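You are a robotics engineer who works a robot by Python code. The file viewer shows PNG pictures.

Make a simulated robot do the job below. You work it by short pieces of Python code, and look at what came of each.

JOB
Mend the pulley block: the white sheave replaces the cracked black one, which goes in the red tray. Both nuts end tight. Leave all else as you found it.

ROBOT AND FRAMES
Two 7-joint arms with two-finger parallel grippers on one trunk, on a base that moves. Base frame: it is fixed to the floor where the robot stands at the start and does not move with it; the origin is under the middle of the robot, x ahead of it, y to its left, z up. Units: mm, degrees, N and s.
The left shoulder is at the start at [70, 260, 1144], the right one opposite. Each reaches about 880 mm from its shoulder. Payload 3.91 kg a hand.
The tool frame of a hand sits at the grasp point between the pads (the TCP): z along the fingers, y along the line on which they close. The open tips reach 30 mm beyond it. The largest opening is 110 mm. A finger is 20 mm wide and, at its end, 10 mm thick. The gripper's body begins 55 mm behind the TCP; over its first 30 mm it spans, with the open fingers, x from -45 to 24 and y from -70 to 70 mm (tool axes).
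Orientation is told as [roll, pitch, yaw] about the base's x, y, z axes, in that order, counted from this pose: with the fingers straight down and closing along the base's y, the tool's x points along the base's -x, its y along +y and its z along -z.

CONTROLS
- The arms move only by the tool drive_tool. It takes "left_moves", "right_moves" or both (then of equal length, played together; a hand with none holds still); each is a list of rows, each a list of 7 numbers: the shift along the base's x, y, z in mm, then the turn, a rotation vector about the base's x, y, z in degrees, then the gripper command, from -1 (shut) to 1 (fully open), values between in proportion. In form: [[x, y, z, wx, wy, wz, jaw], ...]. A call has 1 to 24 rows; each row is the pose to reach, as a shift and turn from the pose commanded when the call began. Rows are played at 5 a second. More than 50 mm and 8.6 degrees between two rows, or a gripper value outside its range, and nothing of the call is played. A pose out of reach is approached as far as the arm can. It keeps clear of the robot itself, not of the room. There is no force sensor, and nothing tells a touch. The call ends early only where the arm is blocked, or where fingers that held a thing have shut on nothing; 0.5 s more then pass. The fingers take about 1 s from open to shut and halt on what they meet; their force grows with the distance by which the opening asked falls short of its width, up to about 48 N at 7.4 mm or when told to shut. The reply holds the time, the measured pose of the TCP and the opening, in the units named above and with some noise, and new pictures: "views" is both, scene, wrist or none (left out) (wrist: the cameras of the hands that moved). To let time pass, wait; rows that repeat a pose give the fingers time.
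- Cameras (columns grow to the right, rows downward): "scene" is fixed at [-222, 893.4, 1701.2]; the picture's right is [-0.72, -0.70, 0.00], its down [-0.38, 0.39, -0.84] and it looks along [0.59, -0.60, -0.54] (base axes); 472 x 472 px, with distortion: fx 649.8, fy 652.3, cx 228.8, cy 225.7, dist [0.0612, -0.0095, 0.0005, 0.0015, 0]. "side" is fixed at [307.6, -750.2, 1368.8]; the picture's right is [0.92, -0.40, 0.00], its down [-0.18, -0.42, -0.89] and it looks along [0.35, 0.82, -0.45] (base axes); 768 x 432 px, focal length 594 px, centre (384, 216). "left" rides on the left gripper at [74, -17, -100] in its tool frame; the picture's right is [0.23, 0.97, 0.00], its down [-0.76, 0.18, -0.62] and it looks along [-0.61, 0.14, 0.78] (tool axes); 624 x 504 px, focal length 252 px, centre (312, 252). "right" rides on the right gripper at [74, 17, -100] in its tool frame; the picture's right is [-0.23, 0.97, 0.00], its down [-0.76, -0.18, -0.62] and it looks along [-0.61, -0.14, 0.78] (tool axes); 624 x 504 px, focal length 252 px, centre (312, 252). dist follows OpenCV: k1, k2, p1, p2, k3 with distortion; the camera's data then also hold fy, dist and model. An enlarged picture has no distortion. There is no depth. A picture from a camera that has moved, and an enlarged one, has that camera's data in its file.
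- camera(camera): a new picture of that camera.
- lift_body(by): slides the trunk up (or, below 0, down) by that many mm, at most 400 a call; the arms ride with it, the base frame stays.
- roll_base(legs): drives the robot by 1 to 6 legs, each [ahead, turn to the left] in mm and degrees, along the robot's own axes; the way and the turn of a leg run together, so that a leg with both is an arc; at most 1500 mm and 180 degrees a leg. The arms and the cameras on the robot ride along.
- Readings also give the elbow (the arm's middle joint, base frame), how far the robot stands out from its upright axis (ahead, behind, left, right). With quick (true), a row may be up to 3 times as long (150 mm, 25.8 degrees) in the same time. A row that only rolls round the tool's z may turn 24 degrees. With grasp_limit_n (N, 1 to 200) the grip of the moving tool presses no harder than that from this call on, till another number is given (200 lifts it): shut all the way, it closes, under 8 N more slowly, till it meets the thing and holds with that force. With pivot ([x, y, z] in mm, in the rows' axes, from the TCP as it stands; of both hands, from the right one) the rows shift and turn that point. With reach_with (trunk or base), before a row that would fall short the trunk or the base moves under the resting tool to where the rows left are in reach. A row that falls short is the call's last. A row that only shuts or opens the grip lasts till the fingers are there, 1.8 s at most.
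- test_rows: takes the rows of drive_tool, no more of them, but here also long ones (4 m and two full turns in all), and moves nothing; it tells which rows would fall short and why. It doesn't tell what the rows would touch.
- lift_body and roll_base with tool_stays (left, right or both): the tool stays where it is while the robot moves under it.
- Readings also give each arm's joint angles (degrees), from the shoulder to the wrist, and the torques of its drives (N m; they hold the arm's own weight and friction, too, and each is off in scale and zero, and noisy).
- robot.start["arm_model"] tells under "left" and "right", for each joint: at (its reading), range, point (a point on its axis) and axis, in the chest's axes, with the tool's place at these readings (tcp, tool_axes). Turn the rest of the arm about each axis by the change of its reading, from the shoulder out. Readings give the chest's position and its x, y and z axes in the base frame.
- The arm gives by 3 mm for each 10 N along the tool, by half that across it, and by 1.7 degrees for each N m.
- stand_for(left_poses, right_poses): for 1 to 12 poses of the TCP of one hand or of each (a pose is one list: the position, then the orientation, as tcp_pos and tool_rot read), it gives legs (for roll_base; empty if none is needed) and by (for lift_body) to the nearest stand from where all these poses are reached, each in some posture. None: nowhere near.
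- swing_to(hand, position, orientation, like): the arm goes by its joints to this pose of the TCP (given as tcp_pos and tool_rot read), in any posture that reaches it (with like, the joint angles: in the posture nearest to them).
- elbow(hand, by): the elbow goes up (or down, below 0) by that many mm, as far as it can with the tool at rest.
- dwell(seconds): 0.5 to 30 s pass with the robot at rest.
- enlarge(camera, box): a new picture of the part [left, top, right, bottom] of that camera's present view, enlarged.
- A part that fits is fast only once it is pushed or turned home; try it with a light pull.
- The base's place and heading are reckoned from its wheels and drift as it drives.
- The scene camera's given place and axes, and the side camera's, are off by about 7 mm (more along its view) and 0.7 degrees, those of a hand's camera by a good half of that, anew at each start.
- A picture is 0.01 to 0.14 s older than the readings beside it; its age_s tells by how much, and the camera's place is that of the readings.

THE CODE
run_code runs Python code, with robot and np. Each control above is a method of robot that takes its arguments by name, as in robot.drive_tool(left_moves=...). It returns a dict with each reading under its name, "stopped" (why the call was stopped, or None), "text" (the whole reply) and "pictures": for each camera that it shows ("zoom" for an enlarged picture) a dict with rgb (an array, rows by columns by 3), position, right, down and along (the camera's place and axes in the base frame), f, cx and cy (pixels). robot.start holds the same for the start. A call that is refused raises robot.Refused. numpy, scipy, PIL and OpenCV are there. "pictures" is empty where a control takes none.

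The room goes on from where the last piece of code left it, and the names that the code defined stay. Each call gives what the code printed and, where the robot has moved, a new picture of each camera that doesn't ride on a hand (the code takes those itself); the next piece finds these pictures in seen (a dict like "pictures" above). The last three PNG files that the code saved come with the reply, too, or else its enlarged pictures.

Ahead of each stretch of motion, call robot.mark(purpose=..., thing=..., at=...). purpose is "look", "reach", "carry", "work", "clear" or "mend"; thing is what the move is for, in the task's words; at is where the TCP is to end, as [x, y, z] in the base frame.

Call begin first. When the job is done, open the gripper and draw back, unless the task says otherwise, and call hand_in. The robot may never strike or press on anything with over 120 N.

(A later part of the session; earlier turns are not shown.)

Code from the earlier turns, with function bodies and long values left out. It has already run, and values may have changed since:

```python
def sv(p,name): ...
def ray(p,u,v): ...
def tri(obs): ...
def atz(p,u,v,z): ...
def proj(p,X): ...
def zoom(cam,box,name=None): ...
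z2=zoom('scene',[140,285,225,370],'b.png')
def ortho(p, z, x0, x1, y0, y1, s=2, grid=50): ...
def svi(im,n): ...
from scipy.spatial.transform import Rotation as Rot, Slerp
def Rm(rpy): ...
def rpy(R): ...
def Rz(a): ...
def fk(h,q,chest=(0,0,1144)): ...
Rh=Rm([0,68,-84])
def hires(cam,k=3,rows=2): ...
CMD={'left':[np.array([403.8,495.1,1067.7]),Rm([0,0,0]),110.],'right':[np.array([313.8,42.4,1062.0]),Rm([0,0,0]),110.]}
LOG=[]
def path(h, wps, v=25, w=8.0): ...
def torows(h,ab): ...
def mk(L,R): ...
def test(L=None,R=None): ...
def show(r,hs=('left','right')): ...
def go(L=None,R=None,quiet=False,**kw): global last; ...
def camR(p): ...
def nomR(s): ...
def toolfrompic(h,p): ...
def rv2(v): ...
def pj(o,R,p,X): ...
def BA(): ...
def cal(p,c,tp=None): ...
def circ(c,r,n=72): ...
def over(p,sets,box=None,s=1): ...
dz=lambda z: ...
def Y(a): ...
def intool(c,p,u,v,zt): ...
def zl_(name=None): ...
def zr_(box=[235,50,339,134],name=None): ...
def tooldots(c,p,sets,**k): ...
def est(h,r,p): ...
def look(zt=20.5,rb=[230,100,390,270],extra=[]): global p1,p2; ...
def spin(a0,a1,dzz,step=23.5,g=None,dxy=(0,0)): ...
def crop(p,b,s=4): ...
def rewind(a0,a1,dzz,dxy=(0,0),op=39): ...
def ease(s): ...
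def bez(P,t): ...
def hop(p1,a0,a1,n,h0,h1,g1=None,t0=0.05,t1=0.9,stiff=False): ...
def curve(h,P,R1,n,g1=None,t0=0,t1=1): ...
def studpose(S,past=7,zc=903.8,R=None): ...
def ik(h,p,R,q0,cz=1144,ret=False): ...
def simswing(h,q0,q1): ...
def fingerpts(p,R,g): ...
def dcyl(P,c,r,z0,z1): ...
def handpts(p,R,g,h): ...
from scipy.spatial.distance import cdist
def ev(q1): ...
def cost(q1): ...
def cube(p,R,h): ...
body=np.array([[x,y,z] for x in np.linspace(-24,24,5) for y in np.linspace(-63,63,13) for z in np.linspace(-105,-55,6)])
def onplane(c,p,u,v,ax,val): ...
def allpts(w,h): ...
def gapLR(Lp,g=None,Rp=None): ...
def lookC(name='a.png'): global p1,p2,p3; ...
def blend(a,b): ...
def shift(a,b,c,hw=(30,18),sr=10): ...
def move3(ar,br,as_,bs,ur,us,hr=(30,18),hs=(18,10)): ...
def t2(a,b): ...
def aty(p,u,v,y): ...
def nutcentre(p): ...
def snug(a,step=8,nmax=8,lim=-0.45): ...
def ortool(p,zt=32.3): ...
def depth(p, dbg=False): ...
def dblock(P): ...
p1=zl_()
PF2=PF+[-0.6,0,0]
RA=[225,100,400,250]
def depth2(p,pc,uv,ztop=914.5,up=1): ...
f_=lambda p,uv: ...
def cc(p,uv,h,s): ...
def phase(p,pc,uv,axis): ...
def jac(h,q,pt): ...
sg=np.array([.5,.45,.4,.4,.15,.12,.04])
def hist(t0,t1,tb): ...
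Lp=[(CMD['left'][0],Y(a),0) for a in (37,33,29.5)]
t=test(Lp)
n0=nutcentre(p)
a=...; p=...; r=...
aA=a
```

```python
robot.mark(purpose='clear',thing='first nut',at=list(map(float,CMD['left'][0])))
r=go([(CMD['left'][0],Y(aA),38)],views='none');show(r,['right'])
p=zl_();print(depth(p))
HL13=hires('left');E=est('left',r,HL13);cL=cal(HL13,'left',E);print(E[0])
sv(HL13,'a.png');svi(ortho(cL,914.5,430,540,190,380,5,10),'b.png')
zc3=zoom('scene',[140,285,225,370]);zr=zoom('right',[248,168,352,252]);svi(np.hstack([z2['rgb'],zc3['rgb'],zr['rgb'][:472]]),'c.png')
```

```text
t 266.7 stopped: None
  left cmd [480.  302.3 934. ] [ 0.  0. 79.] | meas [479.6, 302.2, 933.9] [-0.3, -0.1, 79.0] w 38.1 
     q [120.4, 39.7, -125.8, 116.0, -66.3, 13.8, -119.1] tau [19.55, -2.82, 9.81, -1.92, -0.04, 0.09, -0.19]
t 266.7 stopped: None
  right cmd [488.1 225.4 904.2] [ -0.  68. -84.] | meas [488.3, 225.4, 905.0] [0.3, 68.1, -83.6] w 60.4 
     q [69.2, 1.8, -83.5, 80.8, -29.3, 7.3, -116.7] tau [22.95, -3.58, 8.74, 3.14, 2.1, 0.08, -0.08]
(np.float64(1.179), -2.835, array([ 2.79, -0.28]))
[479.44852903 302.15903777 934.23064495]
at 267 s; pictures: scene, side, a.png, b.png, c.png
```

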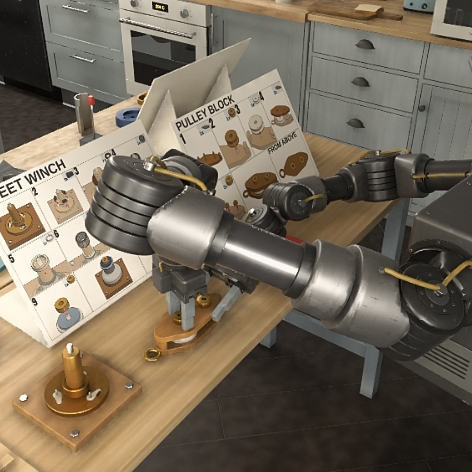

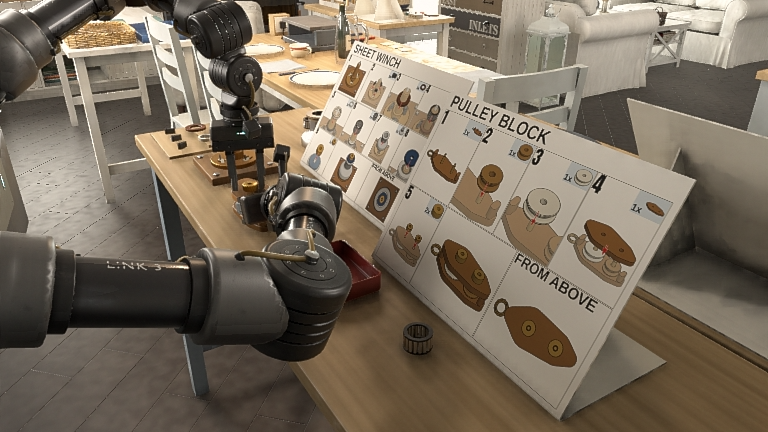

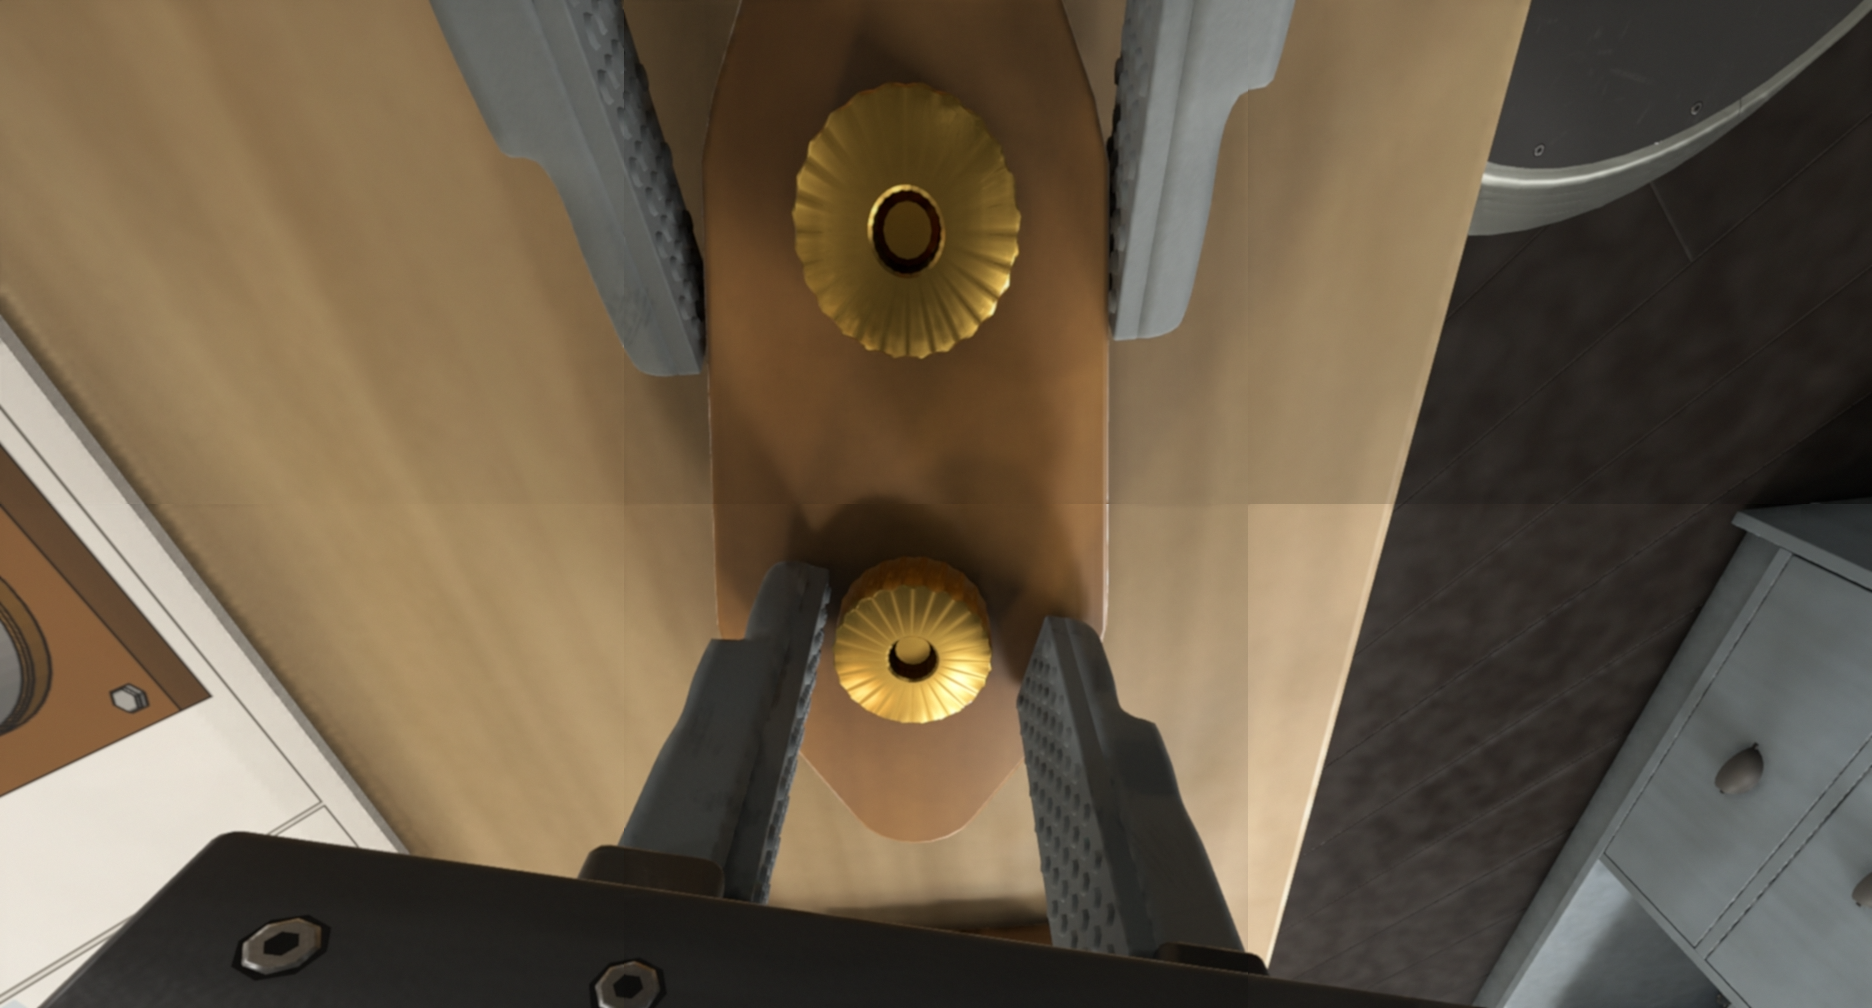

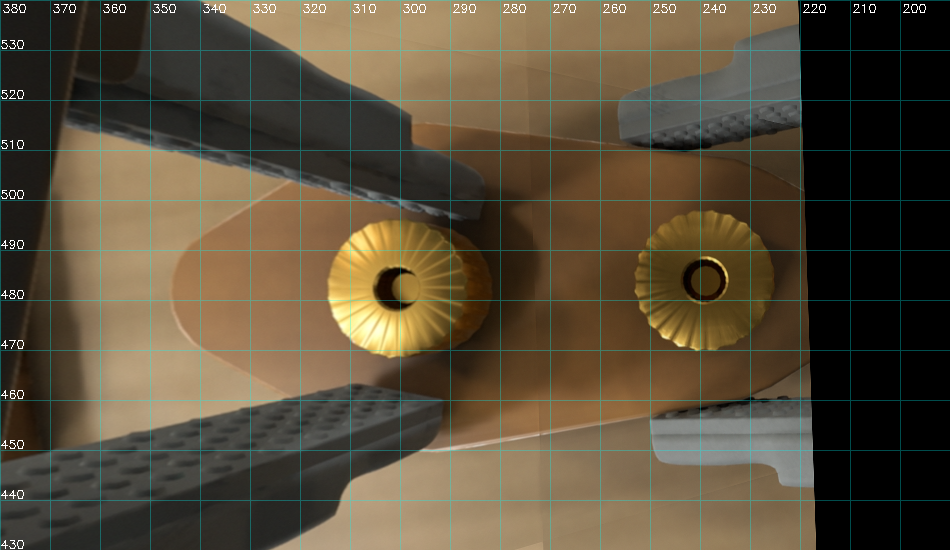

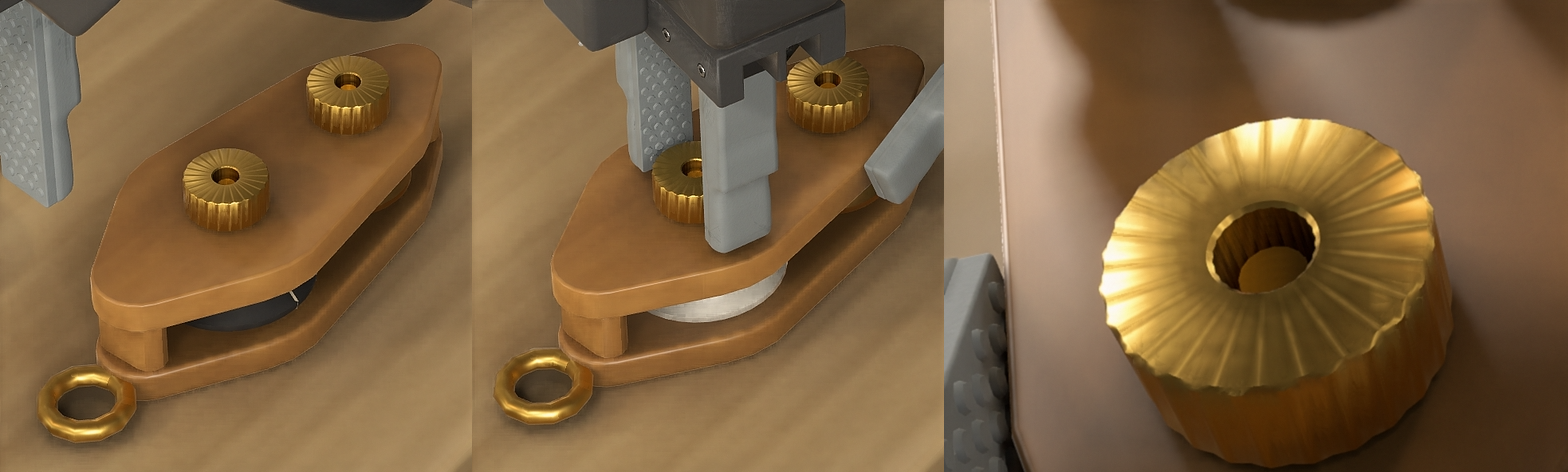

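```python
A3=atz(cL,913,658,914.1);B3=atz(cL,906,230,914.5);print(A3,B3,phase(HL13,cL,(913,658),0),phase(HL13,cL,(906,230),0))
PF3=PF2+[0,0,-8.5];p0=CMD['left'][0]
pB2=np.r_[(p0+B3-E[0])[:2],934.6];print(pB2)
print([(yw,gapLR([(pB2-dz(1),Y(yw),27)],None,[(PF3,Rh,60.5)])[0],int(cdist(np.vstack([body@Y(yw).T+pB2,handpts(pB2,Y(yw),27,'left')]),cube(PF3,Rh,'right')).min())) for yw in range(340,179,-10)])
```

```text
[482.36911659 300.65955664 914.1       ] [484.08136812 238.87977212 914.5       ] (np.float32(5.2), np.float32(-0.7)) (np.float32(5.5), np.float32(-1.0))
[484.63283909 239.02073435 934.6       ]
[(340, 8, 14), (330, 6, 23), (320, 4, 21), (310, 1, 19), (300, 2, 21), (290, 4, 27), (280, 4, 26), (270, 2, 22), (260, 1, 19), (250, 3, 20), (240, 5, 14), (230, 7, 8), (220, 4, 4), (210, 5, 5), (200, 8, 7), (190, 7, 7), (180, 5, 5)]
at 267 s; pictures: none, as the robot has not moved
```

```python
PF3=PF2+[-1.2,0,-8.5];pB2[2]=935.0
Lp=[(p0+dz(z),Y(79+8.3*(i+1)),38) for i,z in enumerate((5,12,18))]
a=79+24.9
Lp+=[(p0+dz(18+0.2*(i+1)),Y(a+23.5*(i+1)),38) for i in range(8)];a+=188;q=Lp[-1][0]
Lp+=[(bez([q,q+[0,-15,6],pB2+dz(28),pB2+dz(14)],ease(i/7)),Y(a+(336.5-a)*min(1,i/6)),38-4*i/7) for i in range(1,8)]
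Rp=path('right',[(PF3,None,60.5)],v=1.5)
print(gapLR(Lp,None,Rp),gapLR([(pB2,Y(336.5),34)],None,Rp[-1:]));t=test(Lp,Rp);print(t);assert 'every' in t
robot.mark(purpose='reach',thing='second nut',at=list(map(float,pB2)))
r=go(Lp,Rp,views='none')
svi(look(zt=34.5,rb=RA),'a.png')
```

```text
[32, 39, 39, 34, 37, 37, 36, 37, 37, 43, 40, 37, 34, 30, 25, 18, 13, 10] [7]
every row is in reach
t 270.7 stopped: None
  left cmd [484.6 239.  949. ] [  0.    0.  -23.5] | meas [484.8, 240.0, 948.2] [0.1, -0.1, -23.3] w 35.0 
     q [116.4, 32.8, -116.1, 114.8, -70.8, 15.2, 146.2] tau [19.85, -1.97, 9.93, -2.44, -0.24, 0.18, -0.19]
  right cmd [486.9 225.4 895.7] [ -0.  68. -84.] | meas [486.8, 224.4, 896.9] [0.3, 68.1, -83.9] w 60.7 
     q [68.4, 1.9, -84.0, 80.6, -28.7, 7.1, -117.5] tau [22.03, -5.1, 8.08, 4.4, 1.75, 0.64, -0.09]
at 271 s; pictures: scene, side, a.png
```

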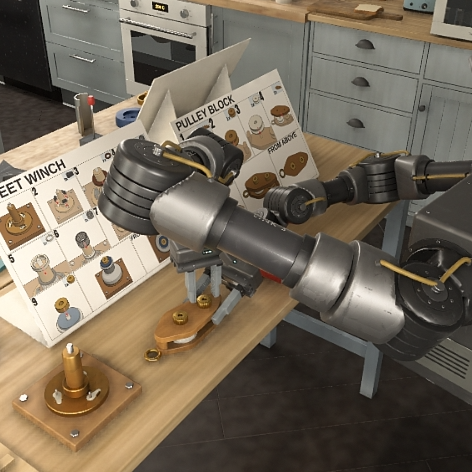

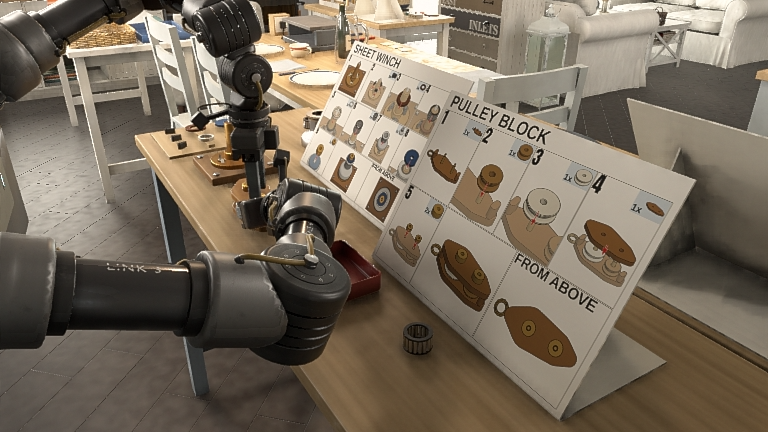

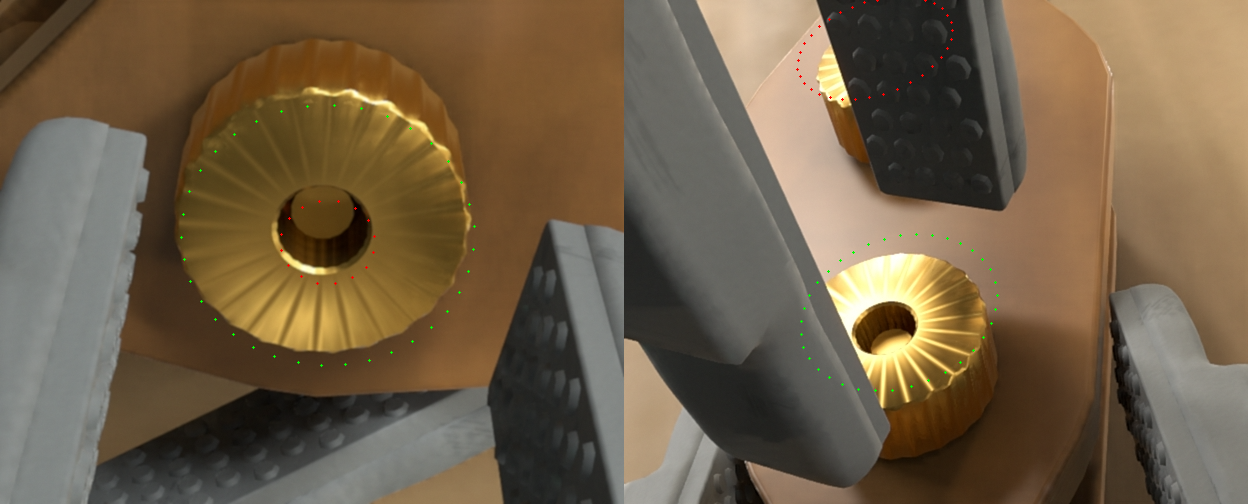

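```python
o=intool('left',p1,322,230,34.3);print(o)
p0,R_,_=CMD['left'];pg=p0+R_@np.array([o[0],o[1],0])*0.9+dz(-13.8)
r=go([(p0+(pg-p0)*np.array([min(1,2*s),min(1,2*s),s]),R_,35) for s in (.2,.55,.85,1)]+[(pg,R_,0)],views='none')
p=zl_();n0=nutcentre(p);print(n0,depth(p));assert 25<r['left_grip_width']<28
s0=zoom('scene',[140,285,225,370]);tb=r['t']
robot.mark(purpose='work',thing='second nut',at=list(map(float,pg)))
a=336.5;pp=pg-dz(3)
for k in range(6):
    r=go(([(pg-dz(2),Y(a-1),0)] if k==0 else [])+[(pp,Y(a-d),0) for d in (5,10,14)],views='none',quiet=True);a-=14
    p=zl_();nc=nutcentre(p);s1=zoom('scene',[140,285,225,370]);sh=shift(s0,s1,(92,385),(30,36),55)
    print('yaw',a,r['left_tool_rot'],r['left_tcp_pos'],'tau7',r['left_joint torques'][6],'w',r['left_grip_width'],nc,depth(p),'ring moved',sh,r['right_tcp_pos'],r['right_grip_width'])
    if r['left_joint torques'][6]<-0.5 or np.linalg.norm(sh[0])>25: break
aB=a;TB3=p
svi(look(rb=RA),'a.png');svi(np.hstack([s0['rgb'],s1['rgb']]),'b.png')
```

```text
[ 1.37364102 -0.88986278 34.3       ]
t 272.5 stopped: None
  left cmd [483.2 238.8 935.2] [  0.    0.  -23.5] | meas [482.2, 238.7, 935.0] [0.3, -0.1, -23.5] w 25.7 
     q [114.7, 32.7, -116.4, 115.2, -70.3, 13.3, 146.6] tau [21.07, -1.94, 11.35, -1.98, 0.47, 0.11, -0.17]
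[ 7.09 -0.    0.   -6.11 24.  ] (np.float64(3.373), -0.015, array([ 0.23, -0.03]))
yaw 322.5 [0.2, 0.0, -37.3] [482.2, 238.7, 934.9] tau7 -0.17 w 25.7 [ 7.31 -0.2   0.2  -6.57 24.  ] (np.float64(3.324), 0.003, array([ 0.22, -0.03])) ring moved (array([0., 0.]), 1.0) [486.3, 224.4, 896.9] 60.6
yaw 308.5 [0.1, 0.1, -51.6] [482.2, 238.6, 934.8] tau7 -0.21 w 25.7 [ 5.23 -0.2   0.2  -6.83 24.  ] (np.float64(3.31), 0.014, array([ 0.21, -0.04])) ring moved (array([ 0. , -0.2]), 1.0) [486.3, 224.4, 897.0] 60.6
yaw 294.5 [0.1, 0.0, -65.2] [482.1, 238.6, 934.8] tau7 -0.16 w 25.7 [ 3.31 -0.4   0.   -6.95 24.  ] (np.float64(3.229), 0.016, array([ 0.22, -0.05])) ring moved (array([0., 0.]), 1.0) [486.3, 224.4, 897.0] 60.6
yaw 280.5 [0.1, 0.1, -79.2] [482.1, 238.6, 934.7] tau7 -0.18 w 25.7 [ 2.71 -0.4   0.   -6.73 24.  ] (np.float64(3.179), 0.007, array([ 0.22, -0.05])) ring moved (array([ 0.2, -0.2]), 0.99) [486.3, 224.4, 897.0] 60.6
yaw 266.5 [0.1, 0.1, -93.1] [482.1, 238.5, 934.7] tau7 -0.23 w 25.7 [ 2.64 -0.    0.   -6.58 24.  ] (np.float64(3.134), -0.005, array([ 0.22, -0.05])) ring moved (array([ 0.2, -0.2]), 0.99) [486.3, 224.4, 897.1] 60.8
yaw 252.5 [0.1, 0.1, -107.3] [482.1, 238.5, 934.6] tau7 -0.29 w 25.7 [ 2.1  -0.2   0.   -6.21 24.  ] (np.float64(3.088), -0.011, array([ 0.22, -0.05])) ring moved (array([ 0.2, -0.4]), 0.99) [486.3, 224.4, 897.1] 60.8
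at 278 s; pictures: scene, side, a.png, b.png
```

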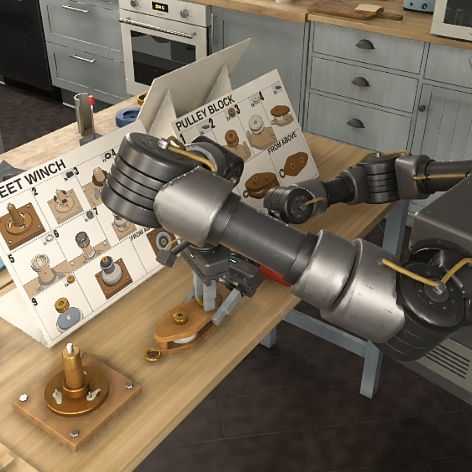

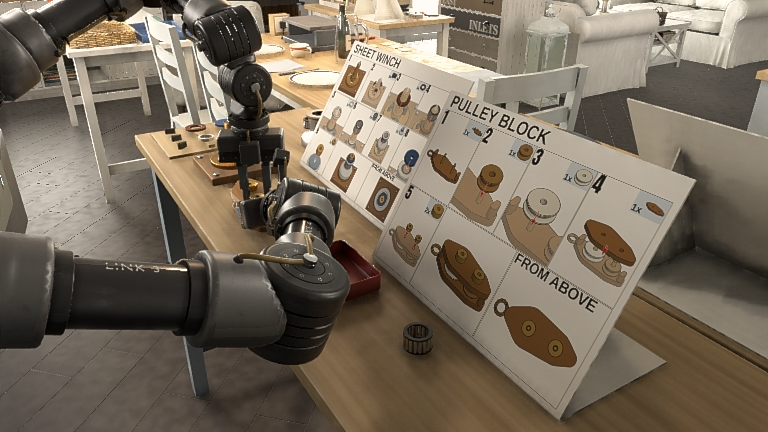

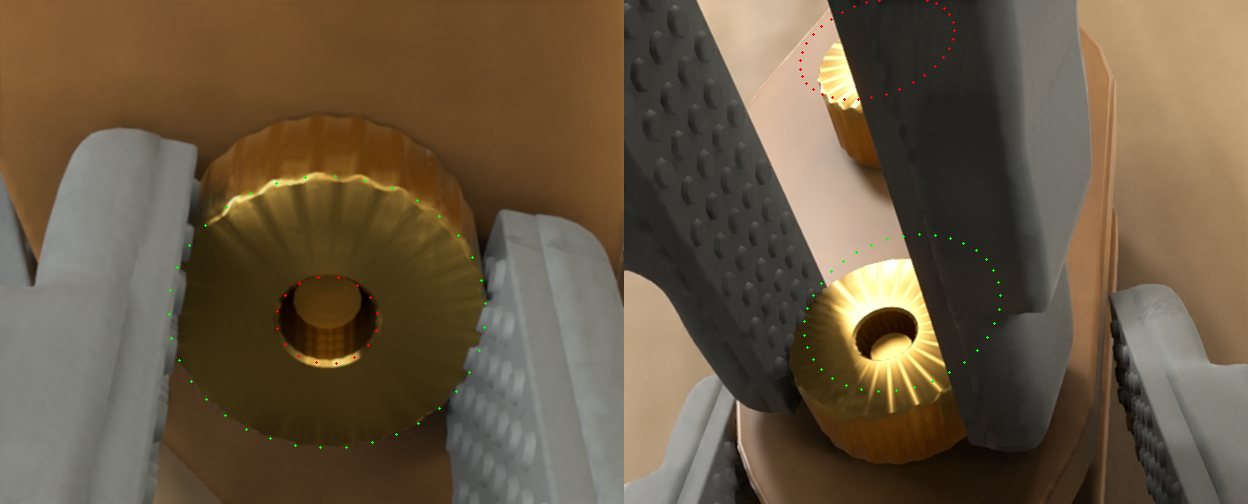

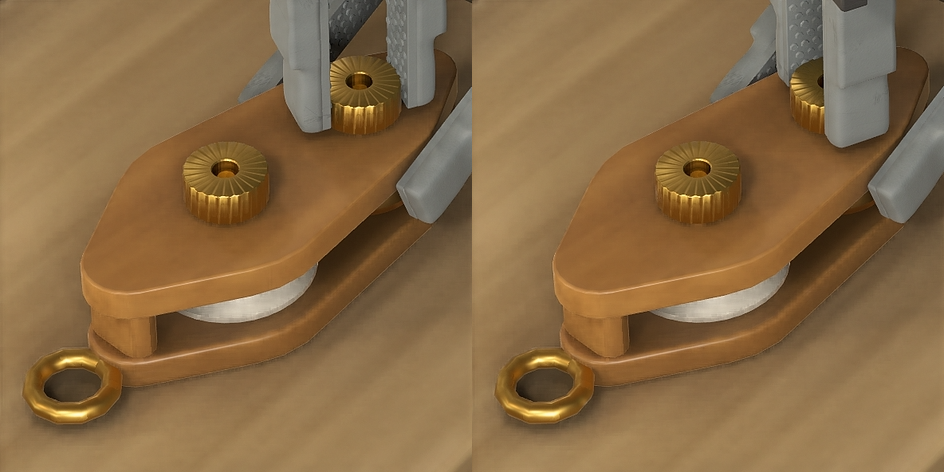

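```python
for c,m in LOG[-60:]:
    print(m['t'], m['left_tcp_pos'], round(m['left_tool_rot'][2]%360,1), m['left_grip_width'], m['left_joint torques'][6], m['right_tcp_pos'])
s0=zoom('scene',[140,285,225,370],'s0.png'); p0=zl_('p0.png'); print(nutcentre(p0),depth(p0))
```

```text
151.0 [589.4, 276.5, 894.7] 277.4 73.2 -0.18 [408.8, 226.5, 928.2]
153.5 [477.4, 303.3, 952.5] 277.4 73.2 -0.18 [409.0, 226.5, 928.1]
156.0 [479.5, 300.5, 928.8] 277.5 73.1 -0.17 [409.1, 225.7, 928.2]
157.4 [479.4, 303.0, 925.1] 277.4 72.7 -0.16 [409.9, 227.1, 929.3]
158.4 [479.0, 303.2, 918.0] 277.4 72.7 -0.13 [409.7, 227.0, 929.2]
162.0 [528.9, 148.3, 909.2] 304.7 43.4 -0.15 [460.6, 288.2, 915.7]
164.0 [527.1, 149.8, 892.8] 304.7 26.7 -0.1 [461.1, 288.6, 914.9]
166.7 [486.5, 241.5, 947.3] 345.0 26.7 -0.18 [461.2, 288.6, 914.9]
167.9 [486.6, 242.1, 940.1] 345.0 26.7 -0.13 [461.0, 288.6, 914.9]
171.2 [486.2, 241.3, 938.8] 28.1 26.7 -0.17 [461.0, 288.6, 914.9]
176.1 [487.5, 241.1, 937.9] 342.9 26.4 -0.12 [461.1, 288.6, 914.9]
179.4 [487.5, 241.9, 936.8] 28.0 26.4 -0.22 [461.2, 288.6, 914.9]
184.6 [486.8, 240.5, 937.0] 343.0 27.0 -0.15 [461.0, 288.4, 914.9]
187.9 [486.7, 241.6, 936.3] 27.9 27.0 -0.17 [461.0, 288.9, 914.9]
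192.9 [487.2, 241.0, 934.9] 343.0 26.3 -0.06 [460.9, 288.4, 914.9]
196.2 [486.8, 239.3, 935.2] 27.9 26.3 -0.19 [459.1, 288.7, 915.3]
199.9 [486.9, 239.3, 935.3] 280.2 26.8 -0.14 [459.2, 289.0, 915.3]
201.9 [486.9, 239.4, 934.8] 129.9 26.7 -0.17 [459.2, 289.0, 915.3]
202.7 [486.9, 239.4, 934.8] 121.8 26.7 -0.16 [459.2, 289.0, 915.3]
203.5 [486.9, 239.4, 934.7] 113.8 26.7 -0.18 [459.2, 289.0, 915.3]
204.4 [487.0, 239.5, 934.7] 105.9 26.7 -0.22 [459.3, 289.0, 915.3]
205.2 [487.1, 239.5, 934.7] 98.2 26.7 -0.3 [459.3, 289.1, 915.3]
205.8 [486.3, 241.7, 934.8] 90.6 26.7 -0.36 [459.5, 289.2, 915.3]
206.6 [486.4, 241.4, 934.7] 82.3 26.3 -0.27 [459.6, 289.2, 915.3]
207.5 [486.1, 241.4, 934.7] 70.8 26.3 -0.59 [461.7, 288.2, 915.2]
208.4 [487.7, 241.1, 933.6] 70.2 35.1 -0.11 [460.9, 287.7, 915.8]
213.3 [410.1, 390.6, 908.5] 225.2 44.2 -0.17 [488.3, 224.2, 905.5]
215.7 [409.5, 388.4, 891.0] 225.2 26.6 -0.13 [488.4, 225.1, 905.8]
220.0 [481.1, 303.3, 947.3] 358.0 26.6 -0.15 [488.4, 225.1, 905.8]
221.0 [480.1, 303.3, 939.9] 358.0 26.6 -0.09 [488.5, 225.1, 905.9]
224.3 [479.7, 303.2, 938.8] 37.6 26.5 -0.21 [488.2, 224.8, 906.0]
229.1 [479.9, 303.2, 938.6] 358.0 26.5 -0.13 [488.3, 224.8, 906.0]
232.4 [479.8, 302.1, 937.2] 38.0 26.5 -0.19 [488.3, 225.0, 905.8]
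237.0 [480.0, 301.6, 937.1] 358.1 27.0 -0.15 [487.6, 225.1, 906.0]
240.3 [478.6, 301.8, 935.6] 37.8 27.0 -0.15 [487.5, 225.3, 905.9]
244.6 [478.3, 302.0, 935.8] 358.1 27.0 -0.2 [487.6, 225.1, 906.0]
247.9 [479.9, 301.4, 935.5] 38.2 26.9 -0.15 [487.4, 225.4, 905.8]
251.2 [478.9, 302.0, 934.0] 266.1 26.2 -0.13 [487.4, 225.3, 905.9]
254.4 [480.1, 301.9, 933.9] 88.9 26.2 -0.12 [487.4, 223.8, 906.5]
255.4 [481.4, 302.7, 932.8] 82.3 26.2 -0.27 [488.6, 226.1, 904.9]
256.3 [481.7, 302.9, 932.9] 75.4 26.2 -0.23 [488.5, 226.0, 904.9]
257.1 [481.5, 302.9, 932.8] 68.5 26.2 -0.3 [488.4, 226.1, 904.9]
257.7 [481.3, 303.0, 932.9] 61.5 26.2 -0.32 [488.3, 226.1, 904.9]
258.4 [481.2, 303.1, 932.9] 54.7 26.2 -0.31 [488.2, 226.0, 904.9]
259.2 [481.6, 302.9, 932.9] 47.3 26.2 -0.31 [488.2, 226.1, 904.9]
260.0 [481.7, 302.3, 933.5] 40.4 26.2 -0.29 [487.8, 225.8, 903.7]
260.9 [481.2, 301.9, 933.6] 30.0 26.2 -0.35 [487.3, 225.7, 905.1]
263.0 [479.2, 303.6, 935.3] 121.3 26.2 -0.25 [487.7, 225.4, 905.9]
264.1 [480.8, 303.6, 934.4] 107.5 26.2 -0.43 [487.4, 225.3, 905.9]
264.9 [481.4, 300.5, 934.9] 93.8 26.2 -0.42 [485.6, 224.8, 905.9]
265.9 [481.1, 302.7, 934.4] 79.5 26.2 -0.54 [485.4, 224.7, 905.7]
266.7 [479.6, 302.2, 933.9] 79.0 38.1 -0.19 [488.3, 225.4, 905.0]
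270.7 [484.8, 240.0, 948.2] 336.7 35.0 -0.19 [486.8, 224.4, 896.9]
272.5 [482.2, 238.7, 935.0] 336.5 25.7 -0.17 [486.3, 224.4, 896.9]
273.7 [482.2, 238.7, 934.9] 322.7 25.7 -0.17 [486.3, 224.4, 896.9]
274.6 [482.2, 238.6, 934.8] 308.4 25.7 -0.21 [486.3, 224.4, 897.0]
275.5 [482.1, 238.6, 934.8] 294.8 25.7 -0.16 [486.3, 224.4, 897.0]
276.5 [482.1, 238.6, 934.7] 280.8 25.7 -0.18 [486.3, 224.4, 897.0]
277.4 [482.1, 238.5, 934.7] 266.9 25.7 -0.23 [486.3, 224.4, 897.1]
278.3 [482.1, 238.5, 934.6] 252.7 25.7 -0.29 [486.3, 224.4, 897.1]
[ 2.05 -0.2   0.   -6.15 24.  ] (np.float64(3.087), -0.013, array([ 0.22, -0.05]))
at 278 s; pictures: s0.png, p0.png
```

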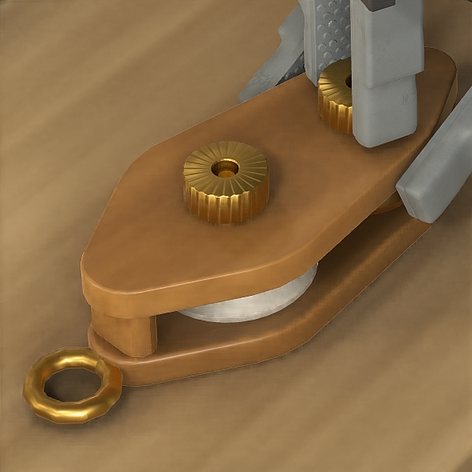

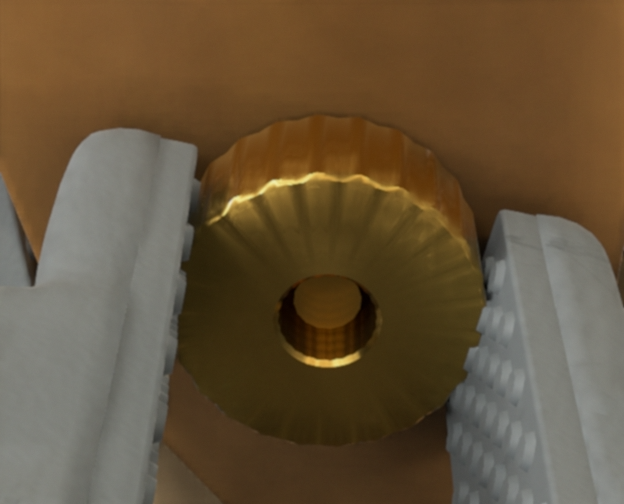

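```python
robot.mark(purpose="work",thing="second nut: tighten",at=[float(x) for x in pp])
r=go(spin(aB,240,0),None,views='none',quiet=True);aB=240
p1=zl_();s1=zoom('scene',[140,285,225,370])
print(r['left_tcp_pos'],r['left_tool_rot'],r['left_grip_width'],r['left_joint torques'],r['right_tcp_pos'],nutcentre(p1),depth(p1),shift(s0,s1,(92,385),(30,36),55))
```

```text
[482.2, 238.6, 934.6] [0.1, 0.1, -119.7] 25.7 [20.24, -1.87, 9.83, -1.97, 0.64, -0.46, -0.34] [486.5, 224.5, 897.1] [ 2.17 -0.    0.   -6.74 24.  ] (np.float64(3.073), -0.022, array([ 0.21, -0.04])) (array([-1.2, -1. ]), 0.98)
at 279 s; pictures: scene, side, 555_zoom.png, 556_zoom.png
```

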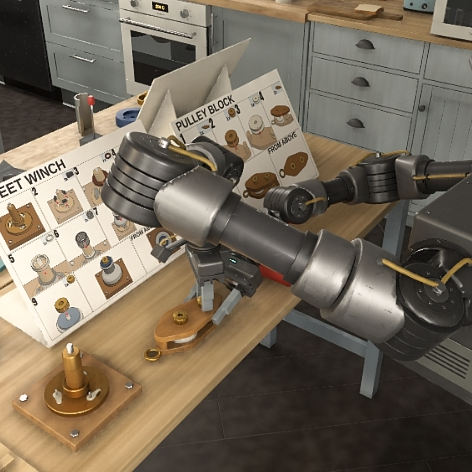

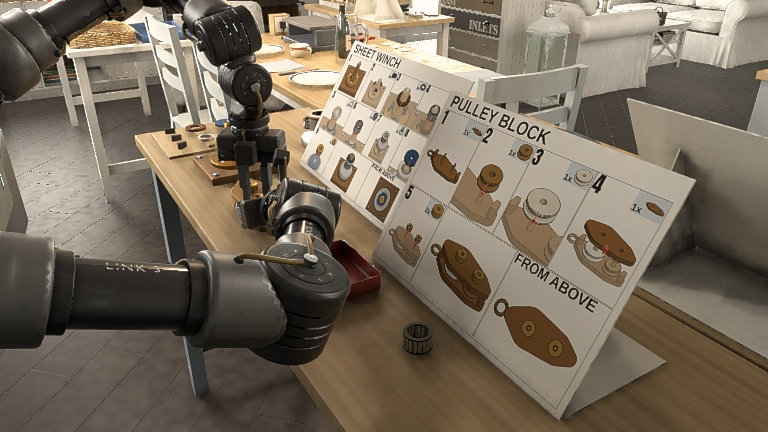

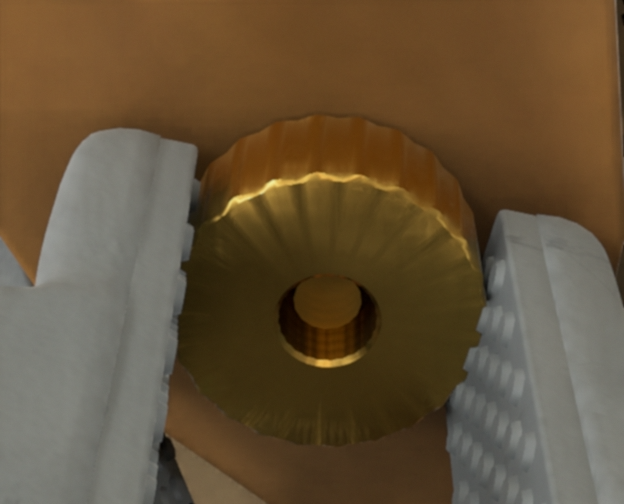

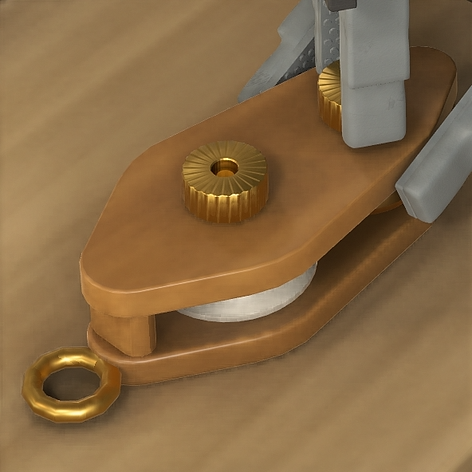

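```python
rows=[(pg,Y(240),33)]+[(pg,Y(a),33) for a in (262.5,285,307.5,330)]+[(pg,Y(330),0)]
print(gapLR(rows)); print(gapLR([(pg,Y(a),33) for a in range(240,335,10)]));print(gapLR([(pp+dz(2.4),Y(a),26) for a in range(200,335,10)]))
print(test(rows,None))
```

```text
[3, 2, 2, 1, 4, 13]
[3, 3, 3, 0, 2, 2, 3, 0, 2, 4]
[8, 6, 4, 8, 6, 4, 2, 2, 4, 4, 3, 2, 3, 6]
every row is in reach
at 279 s; pictures: scene, side
```

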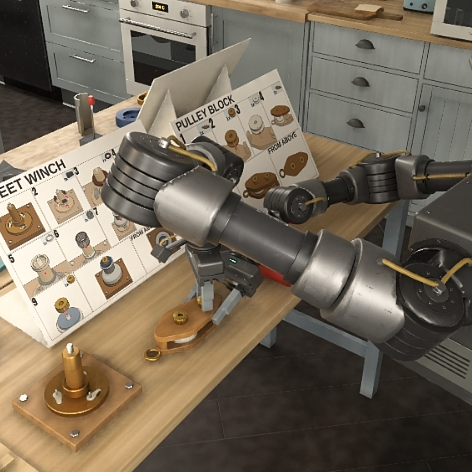

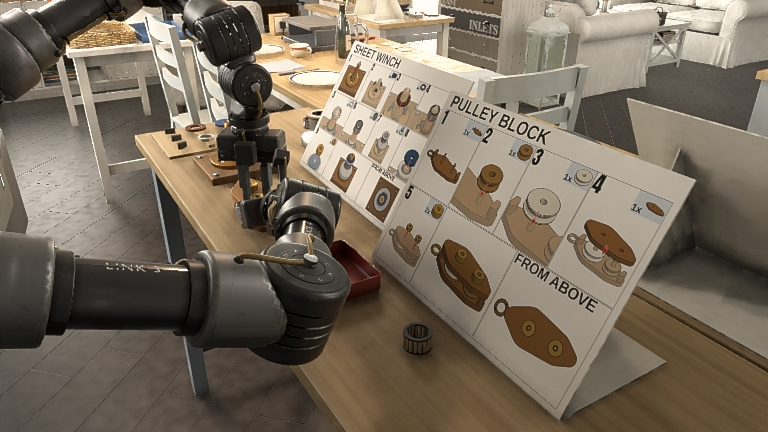

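```python
for h in (3,5,8,11): print(h,gapLR([(pg+dz(h),Y(a),34) for a in range(240,335,10)]))
```

```text
3 [3, 4, 5, 2, 0, 2, 3, 2, 1, 3]
5 [5, 6, 6, 4, 2, 2, 4, 4, 2, 3]
8 [7, 8, 8, 6, 5, 4, 5, 6, 5, 4]
11 [9, 11, 9, 9, 8, 6, 7, 8, 7, 6]
at 279 s; pictures: none, as the robot has not moved
```

```python
rows=[(pg,Y(240),34),(pg+dz(7),Y(248),34),(pg+dz(9),Y(266),34),(pg+dz(9),Y(289),34),(pg+dz(9),Y(312),34),(pg+dz(6),Y(330),34),(pg,Y(330),34),(pg,Y(330),0)]
print(gapLR(rows));print(test(rows,None))
robot.mark(purpose="work",thing="second nut: tighten",at=[float(x) for x in pg])
r=go(rows,None,views='none',quiet=True);aB=330
def rep(r):
    p1=zl_();s1=zoom('scene',[140,285,225,370])
    print(r['left_tcp_pos'],r['left_tool_rot'],r['left_grip_width'],r['left_joint torques'],r['right_tcp_pos'],nutcentre(p1),depth(p1),shift(s0,s1,(92,385),(30,36),55))
rep(r)
```

```text
[3, 7, 7, 5, 7, 3, 4, 13]
every row is in reach
Traceback (most recent call last):
  File "code100", line 5, in <module>
    r=go(rows,None,views='none',quiet=True);aB=330
  File "code9", line 54, in go
    r=robot.drive_tool(**mk(L,R),views='none',**kw) if False else robot.drive_tool(**mk(L,R),**kw)
                                                                  ~~~~~~~~~~~~~~~~^^^^^^^^^^^^^^^^
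Refused: row 3 steps farther than a row can; nothing moved
at 279 s; pictures: scene, side
```

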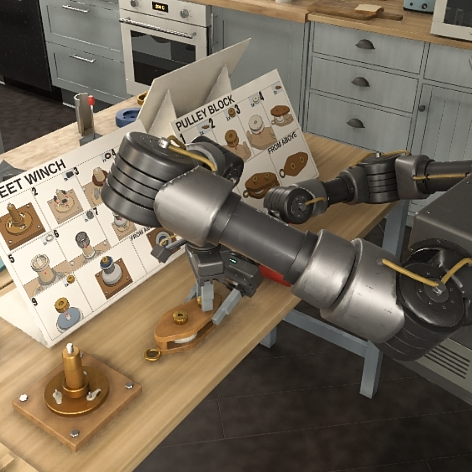

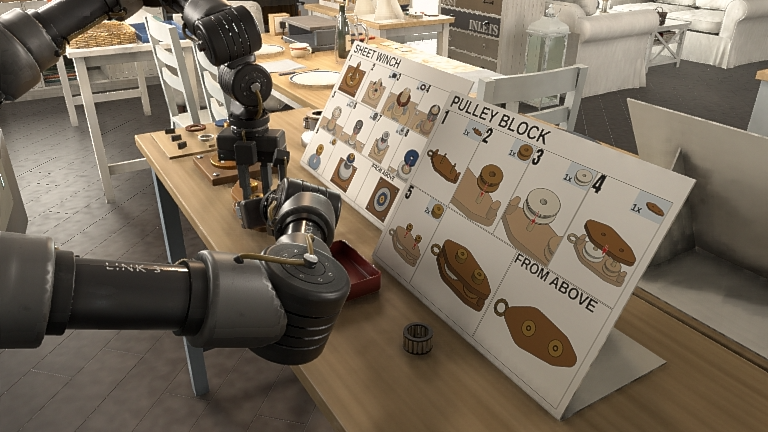

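```python
rows=[(pg,Y(240),34),(pg+dz(9),Y(248.4),34)]+[(pg+dz(9),Y(a),34) for a in np.linspace(248.4,321.6,5)[1:]]+[(pg,Y(330),34),(pg,Y(330),0)]
print(gapLR(rows))
r=go(rows,None,views='none',quiet=True);aB=330
def rep(r):
    p1=zl_();s1=zoom('scene',[140,285,225,370])
    print(r['left_tcp_pos'],r['left_tool_rot'],r['left_grip_width'],r['left_joint torques'],r['right_tcp_pos'],nutcentre(p1),depth(p1),shift(s0,s1,(92,385),(30,36),55))
rep(r)
```

```text
[3, 9, 7, 5, 7, 5, 4, 13]
[482.3, 239.0, 936.5] [0.0, 0.0, -29.9] 25.8 [20.38, -1.39, 10.04, -1.53, 0.0, 0.07, -0.15] [486.7, 224.5, 897.1] [ 7.04  1.   -0.2  -6.24 24.  ] (np.float64(2.923), 0.011, array([ 1.34, -0.28])) (array([-1. , -0.6]), 0.99)
at 281 s; pictures: scene, side, 564_zoom.png, 565_zoom.png
```

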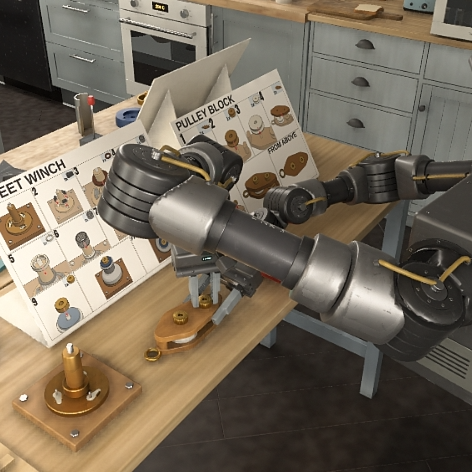

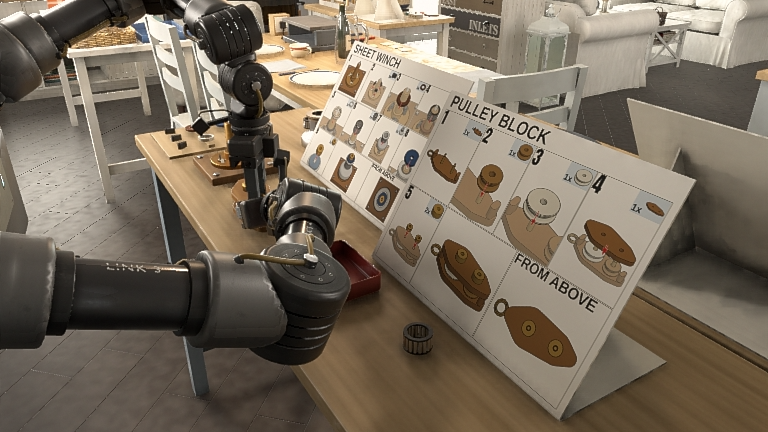

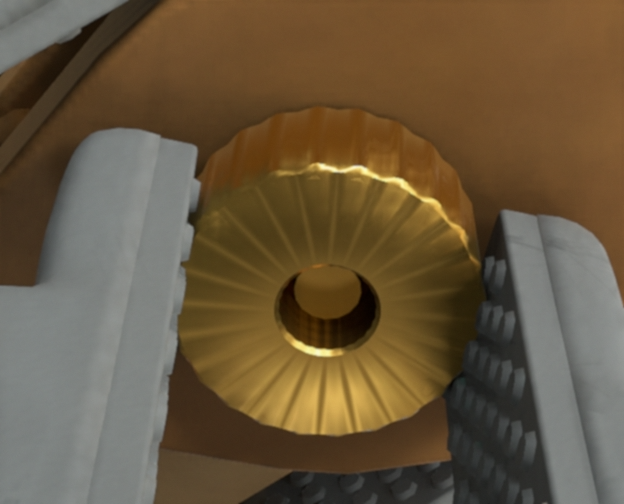

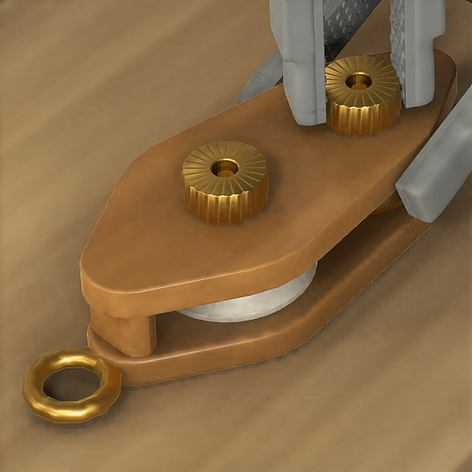

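```python
robot.mark(purpose="work",thing="second nut: tighten",at=[float(x) for x in pp])
r=go([(pp,Y(324),0),(pp,Y(312),0)],None,views='none',quiet=True);aB=312;rep(r)
def ok(r):
    s1=zoom('scene',[140,285,225,370]);d,_=shift(s0,s1,(92,385),(30,36),55)
    return r['left_joint torques'][6]>-0.5 and np.linalg.norm(d)<14
while ok(r) and aB>270:
    r=go(spin(aB,aB-14,0),None,views='none',quiet=True);aB-=14;rep(r)
```

```text
[482.2, 239.0, 936.4] [0.0, -0.1, -47.1] 25.7 [17.43, -2.55, 8.01, -0.79, 0.38, -0.11, -0.45] [486.6, 224.5, 897.1] [ 5.74  1.   -0.2  -6.36 24.  ] (np.float64(2.906), 0.022, array([ 1.33, -0.3 ])) (array([-1. , -0.8]), 0.99)
[482.2, 238.9, 936.3] [0.0, -0.1, -61.4] 25.7 [17.09, -2.32, 8.38, -1.05, 0.41, -0.25, -0.53] [486.5, 224.4, 897.0] [ 3.66  0.8  -0.2  -6.44 24.  ] (np.float64(2.843), 0.013, array([ 1.34, -0.3 ])) (array([-1.4, -1. ]), 0.98)
at 283 s; pictures: scene, side, 572_zoom.png, 573_zoom.png, 574_zoom.png
```

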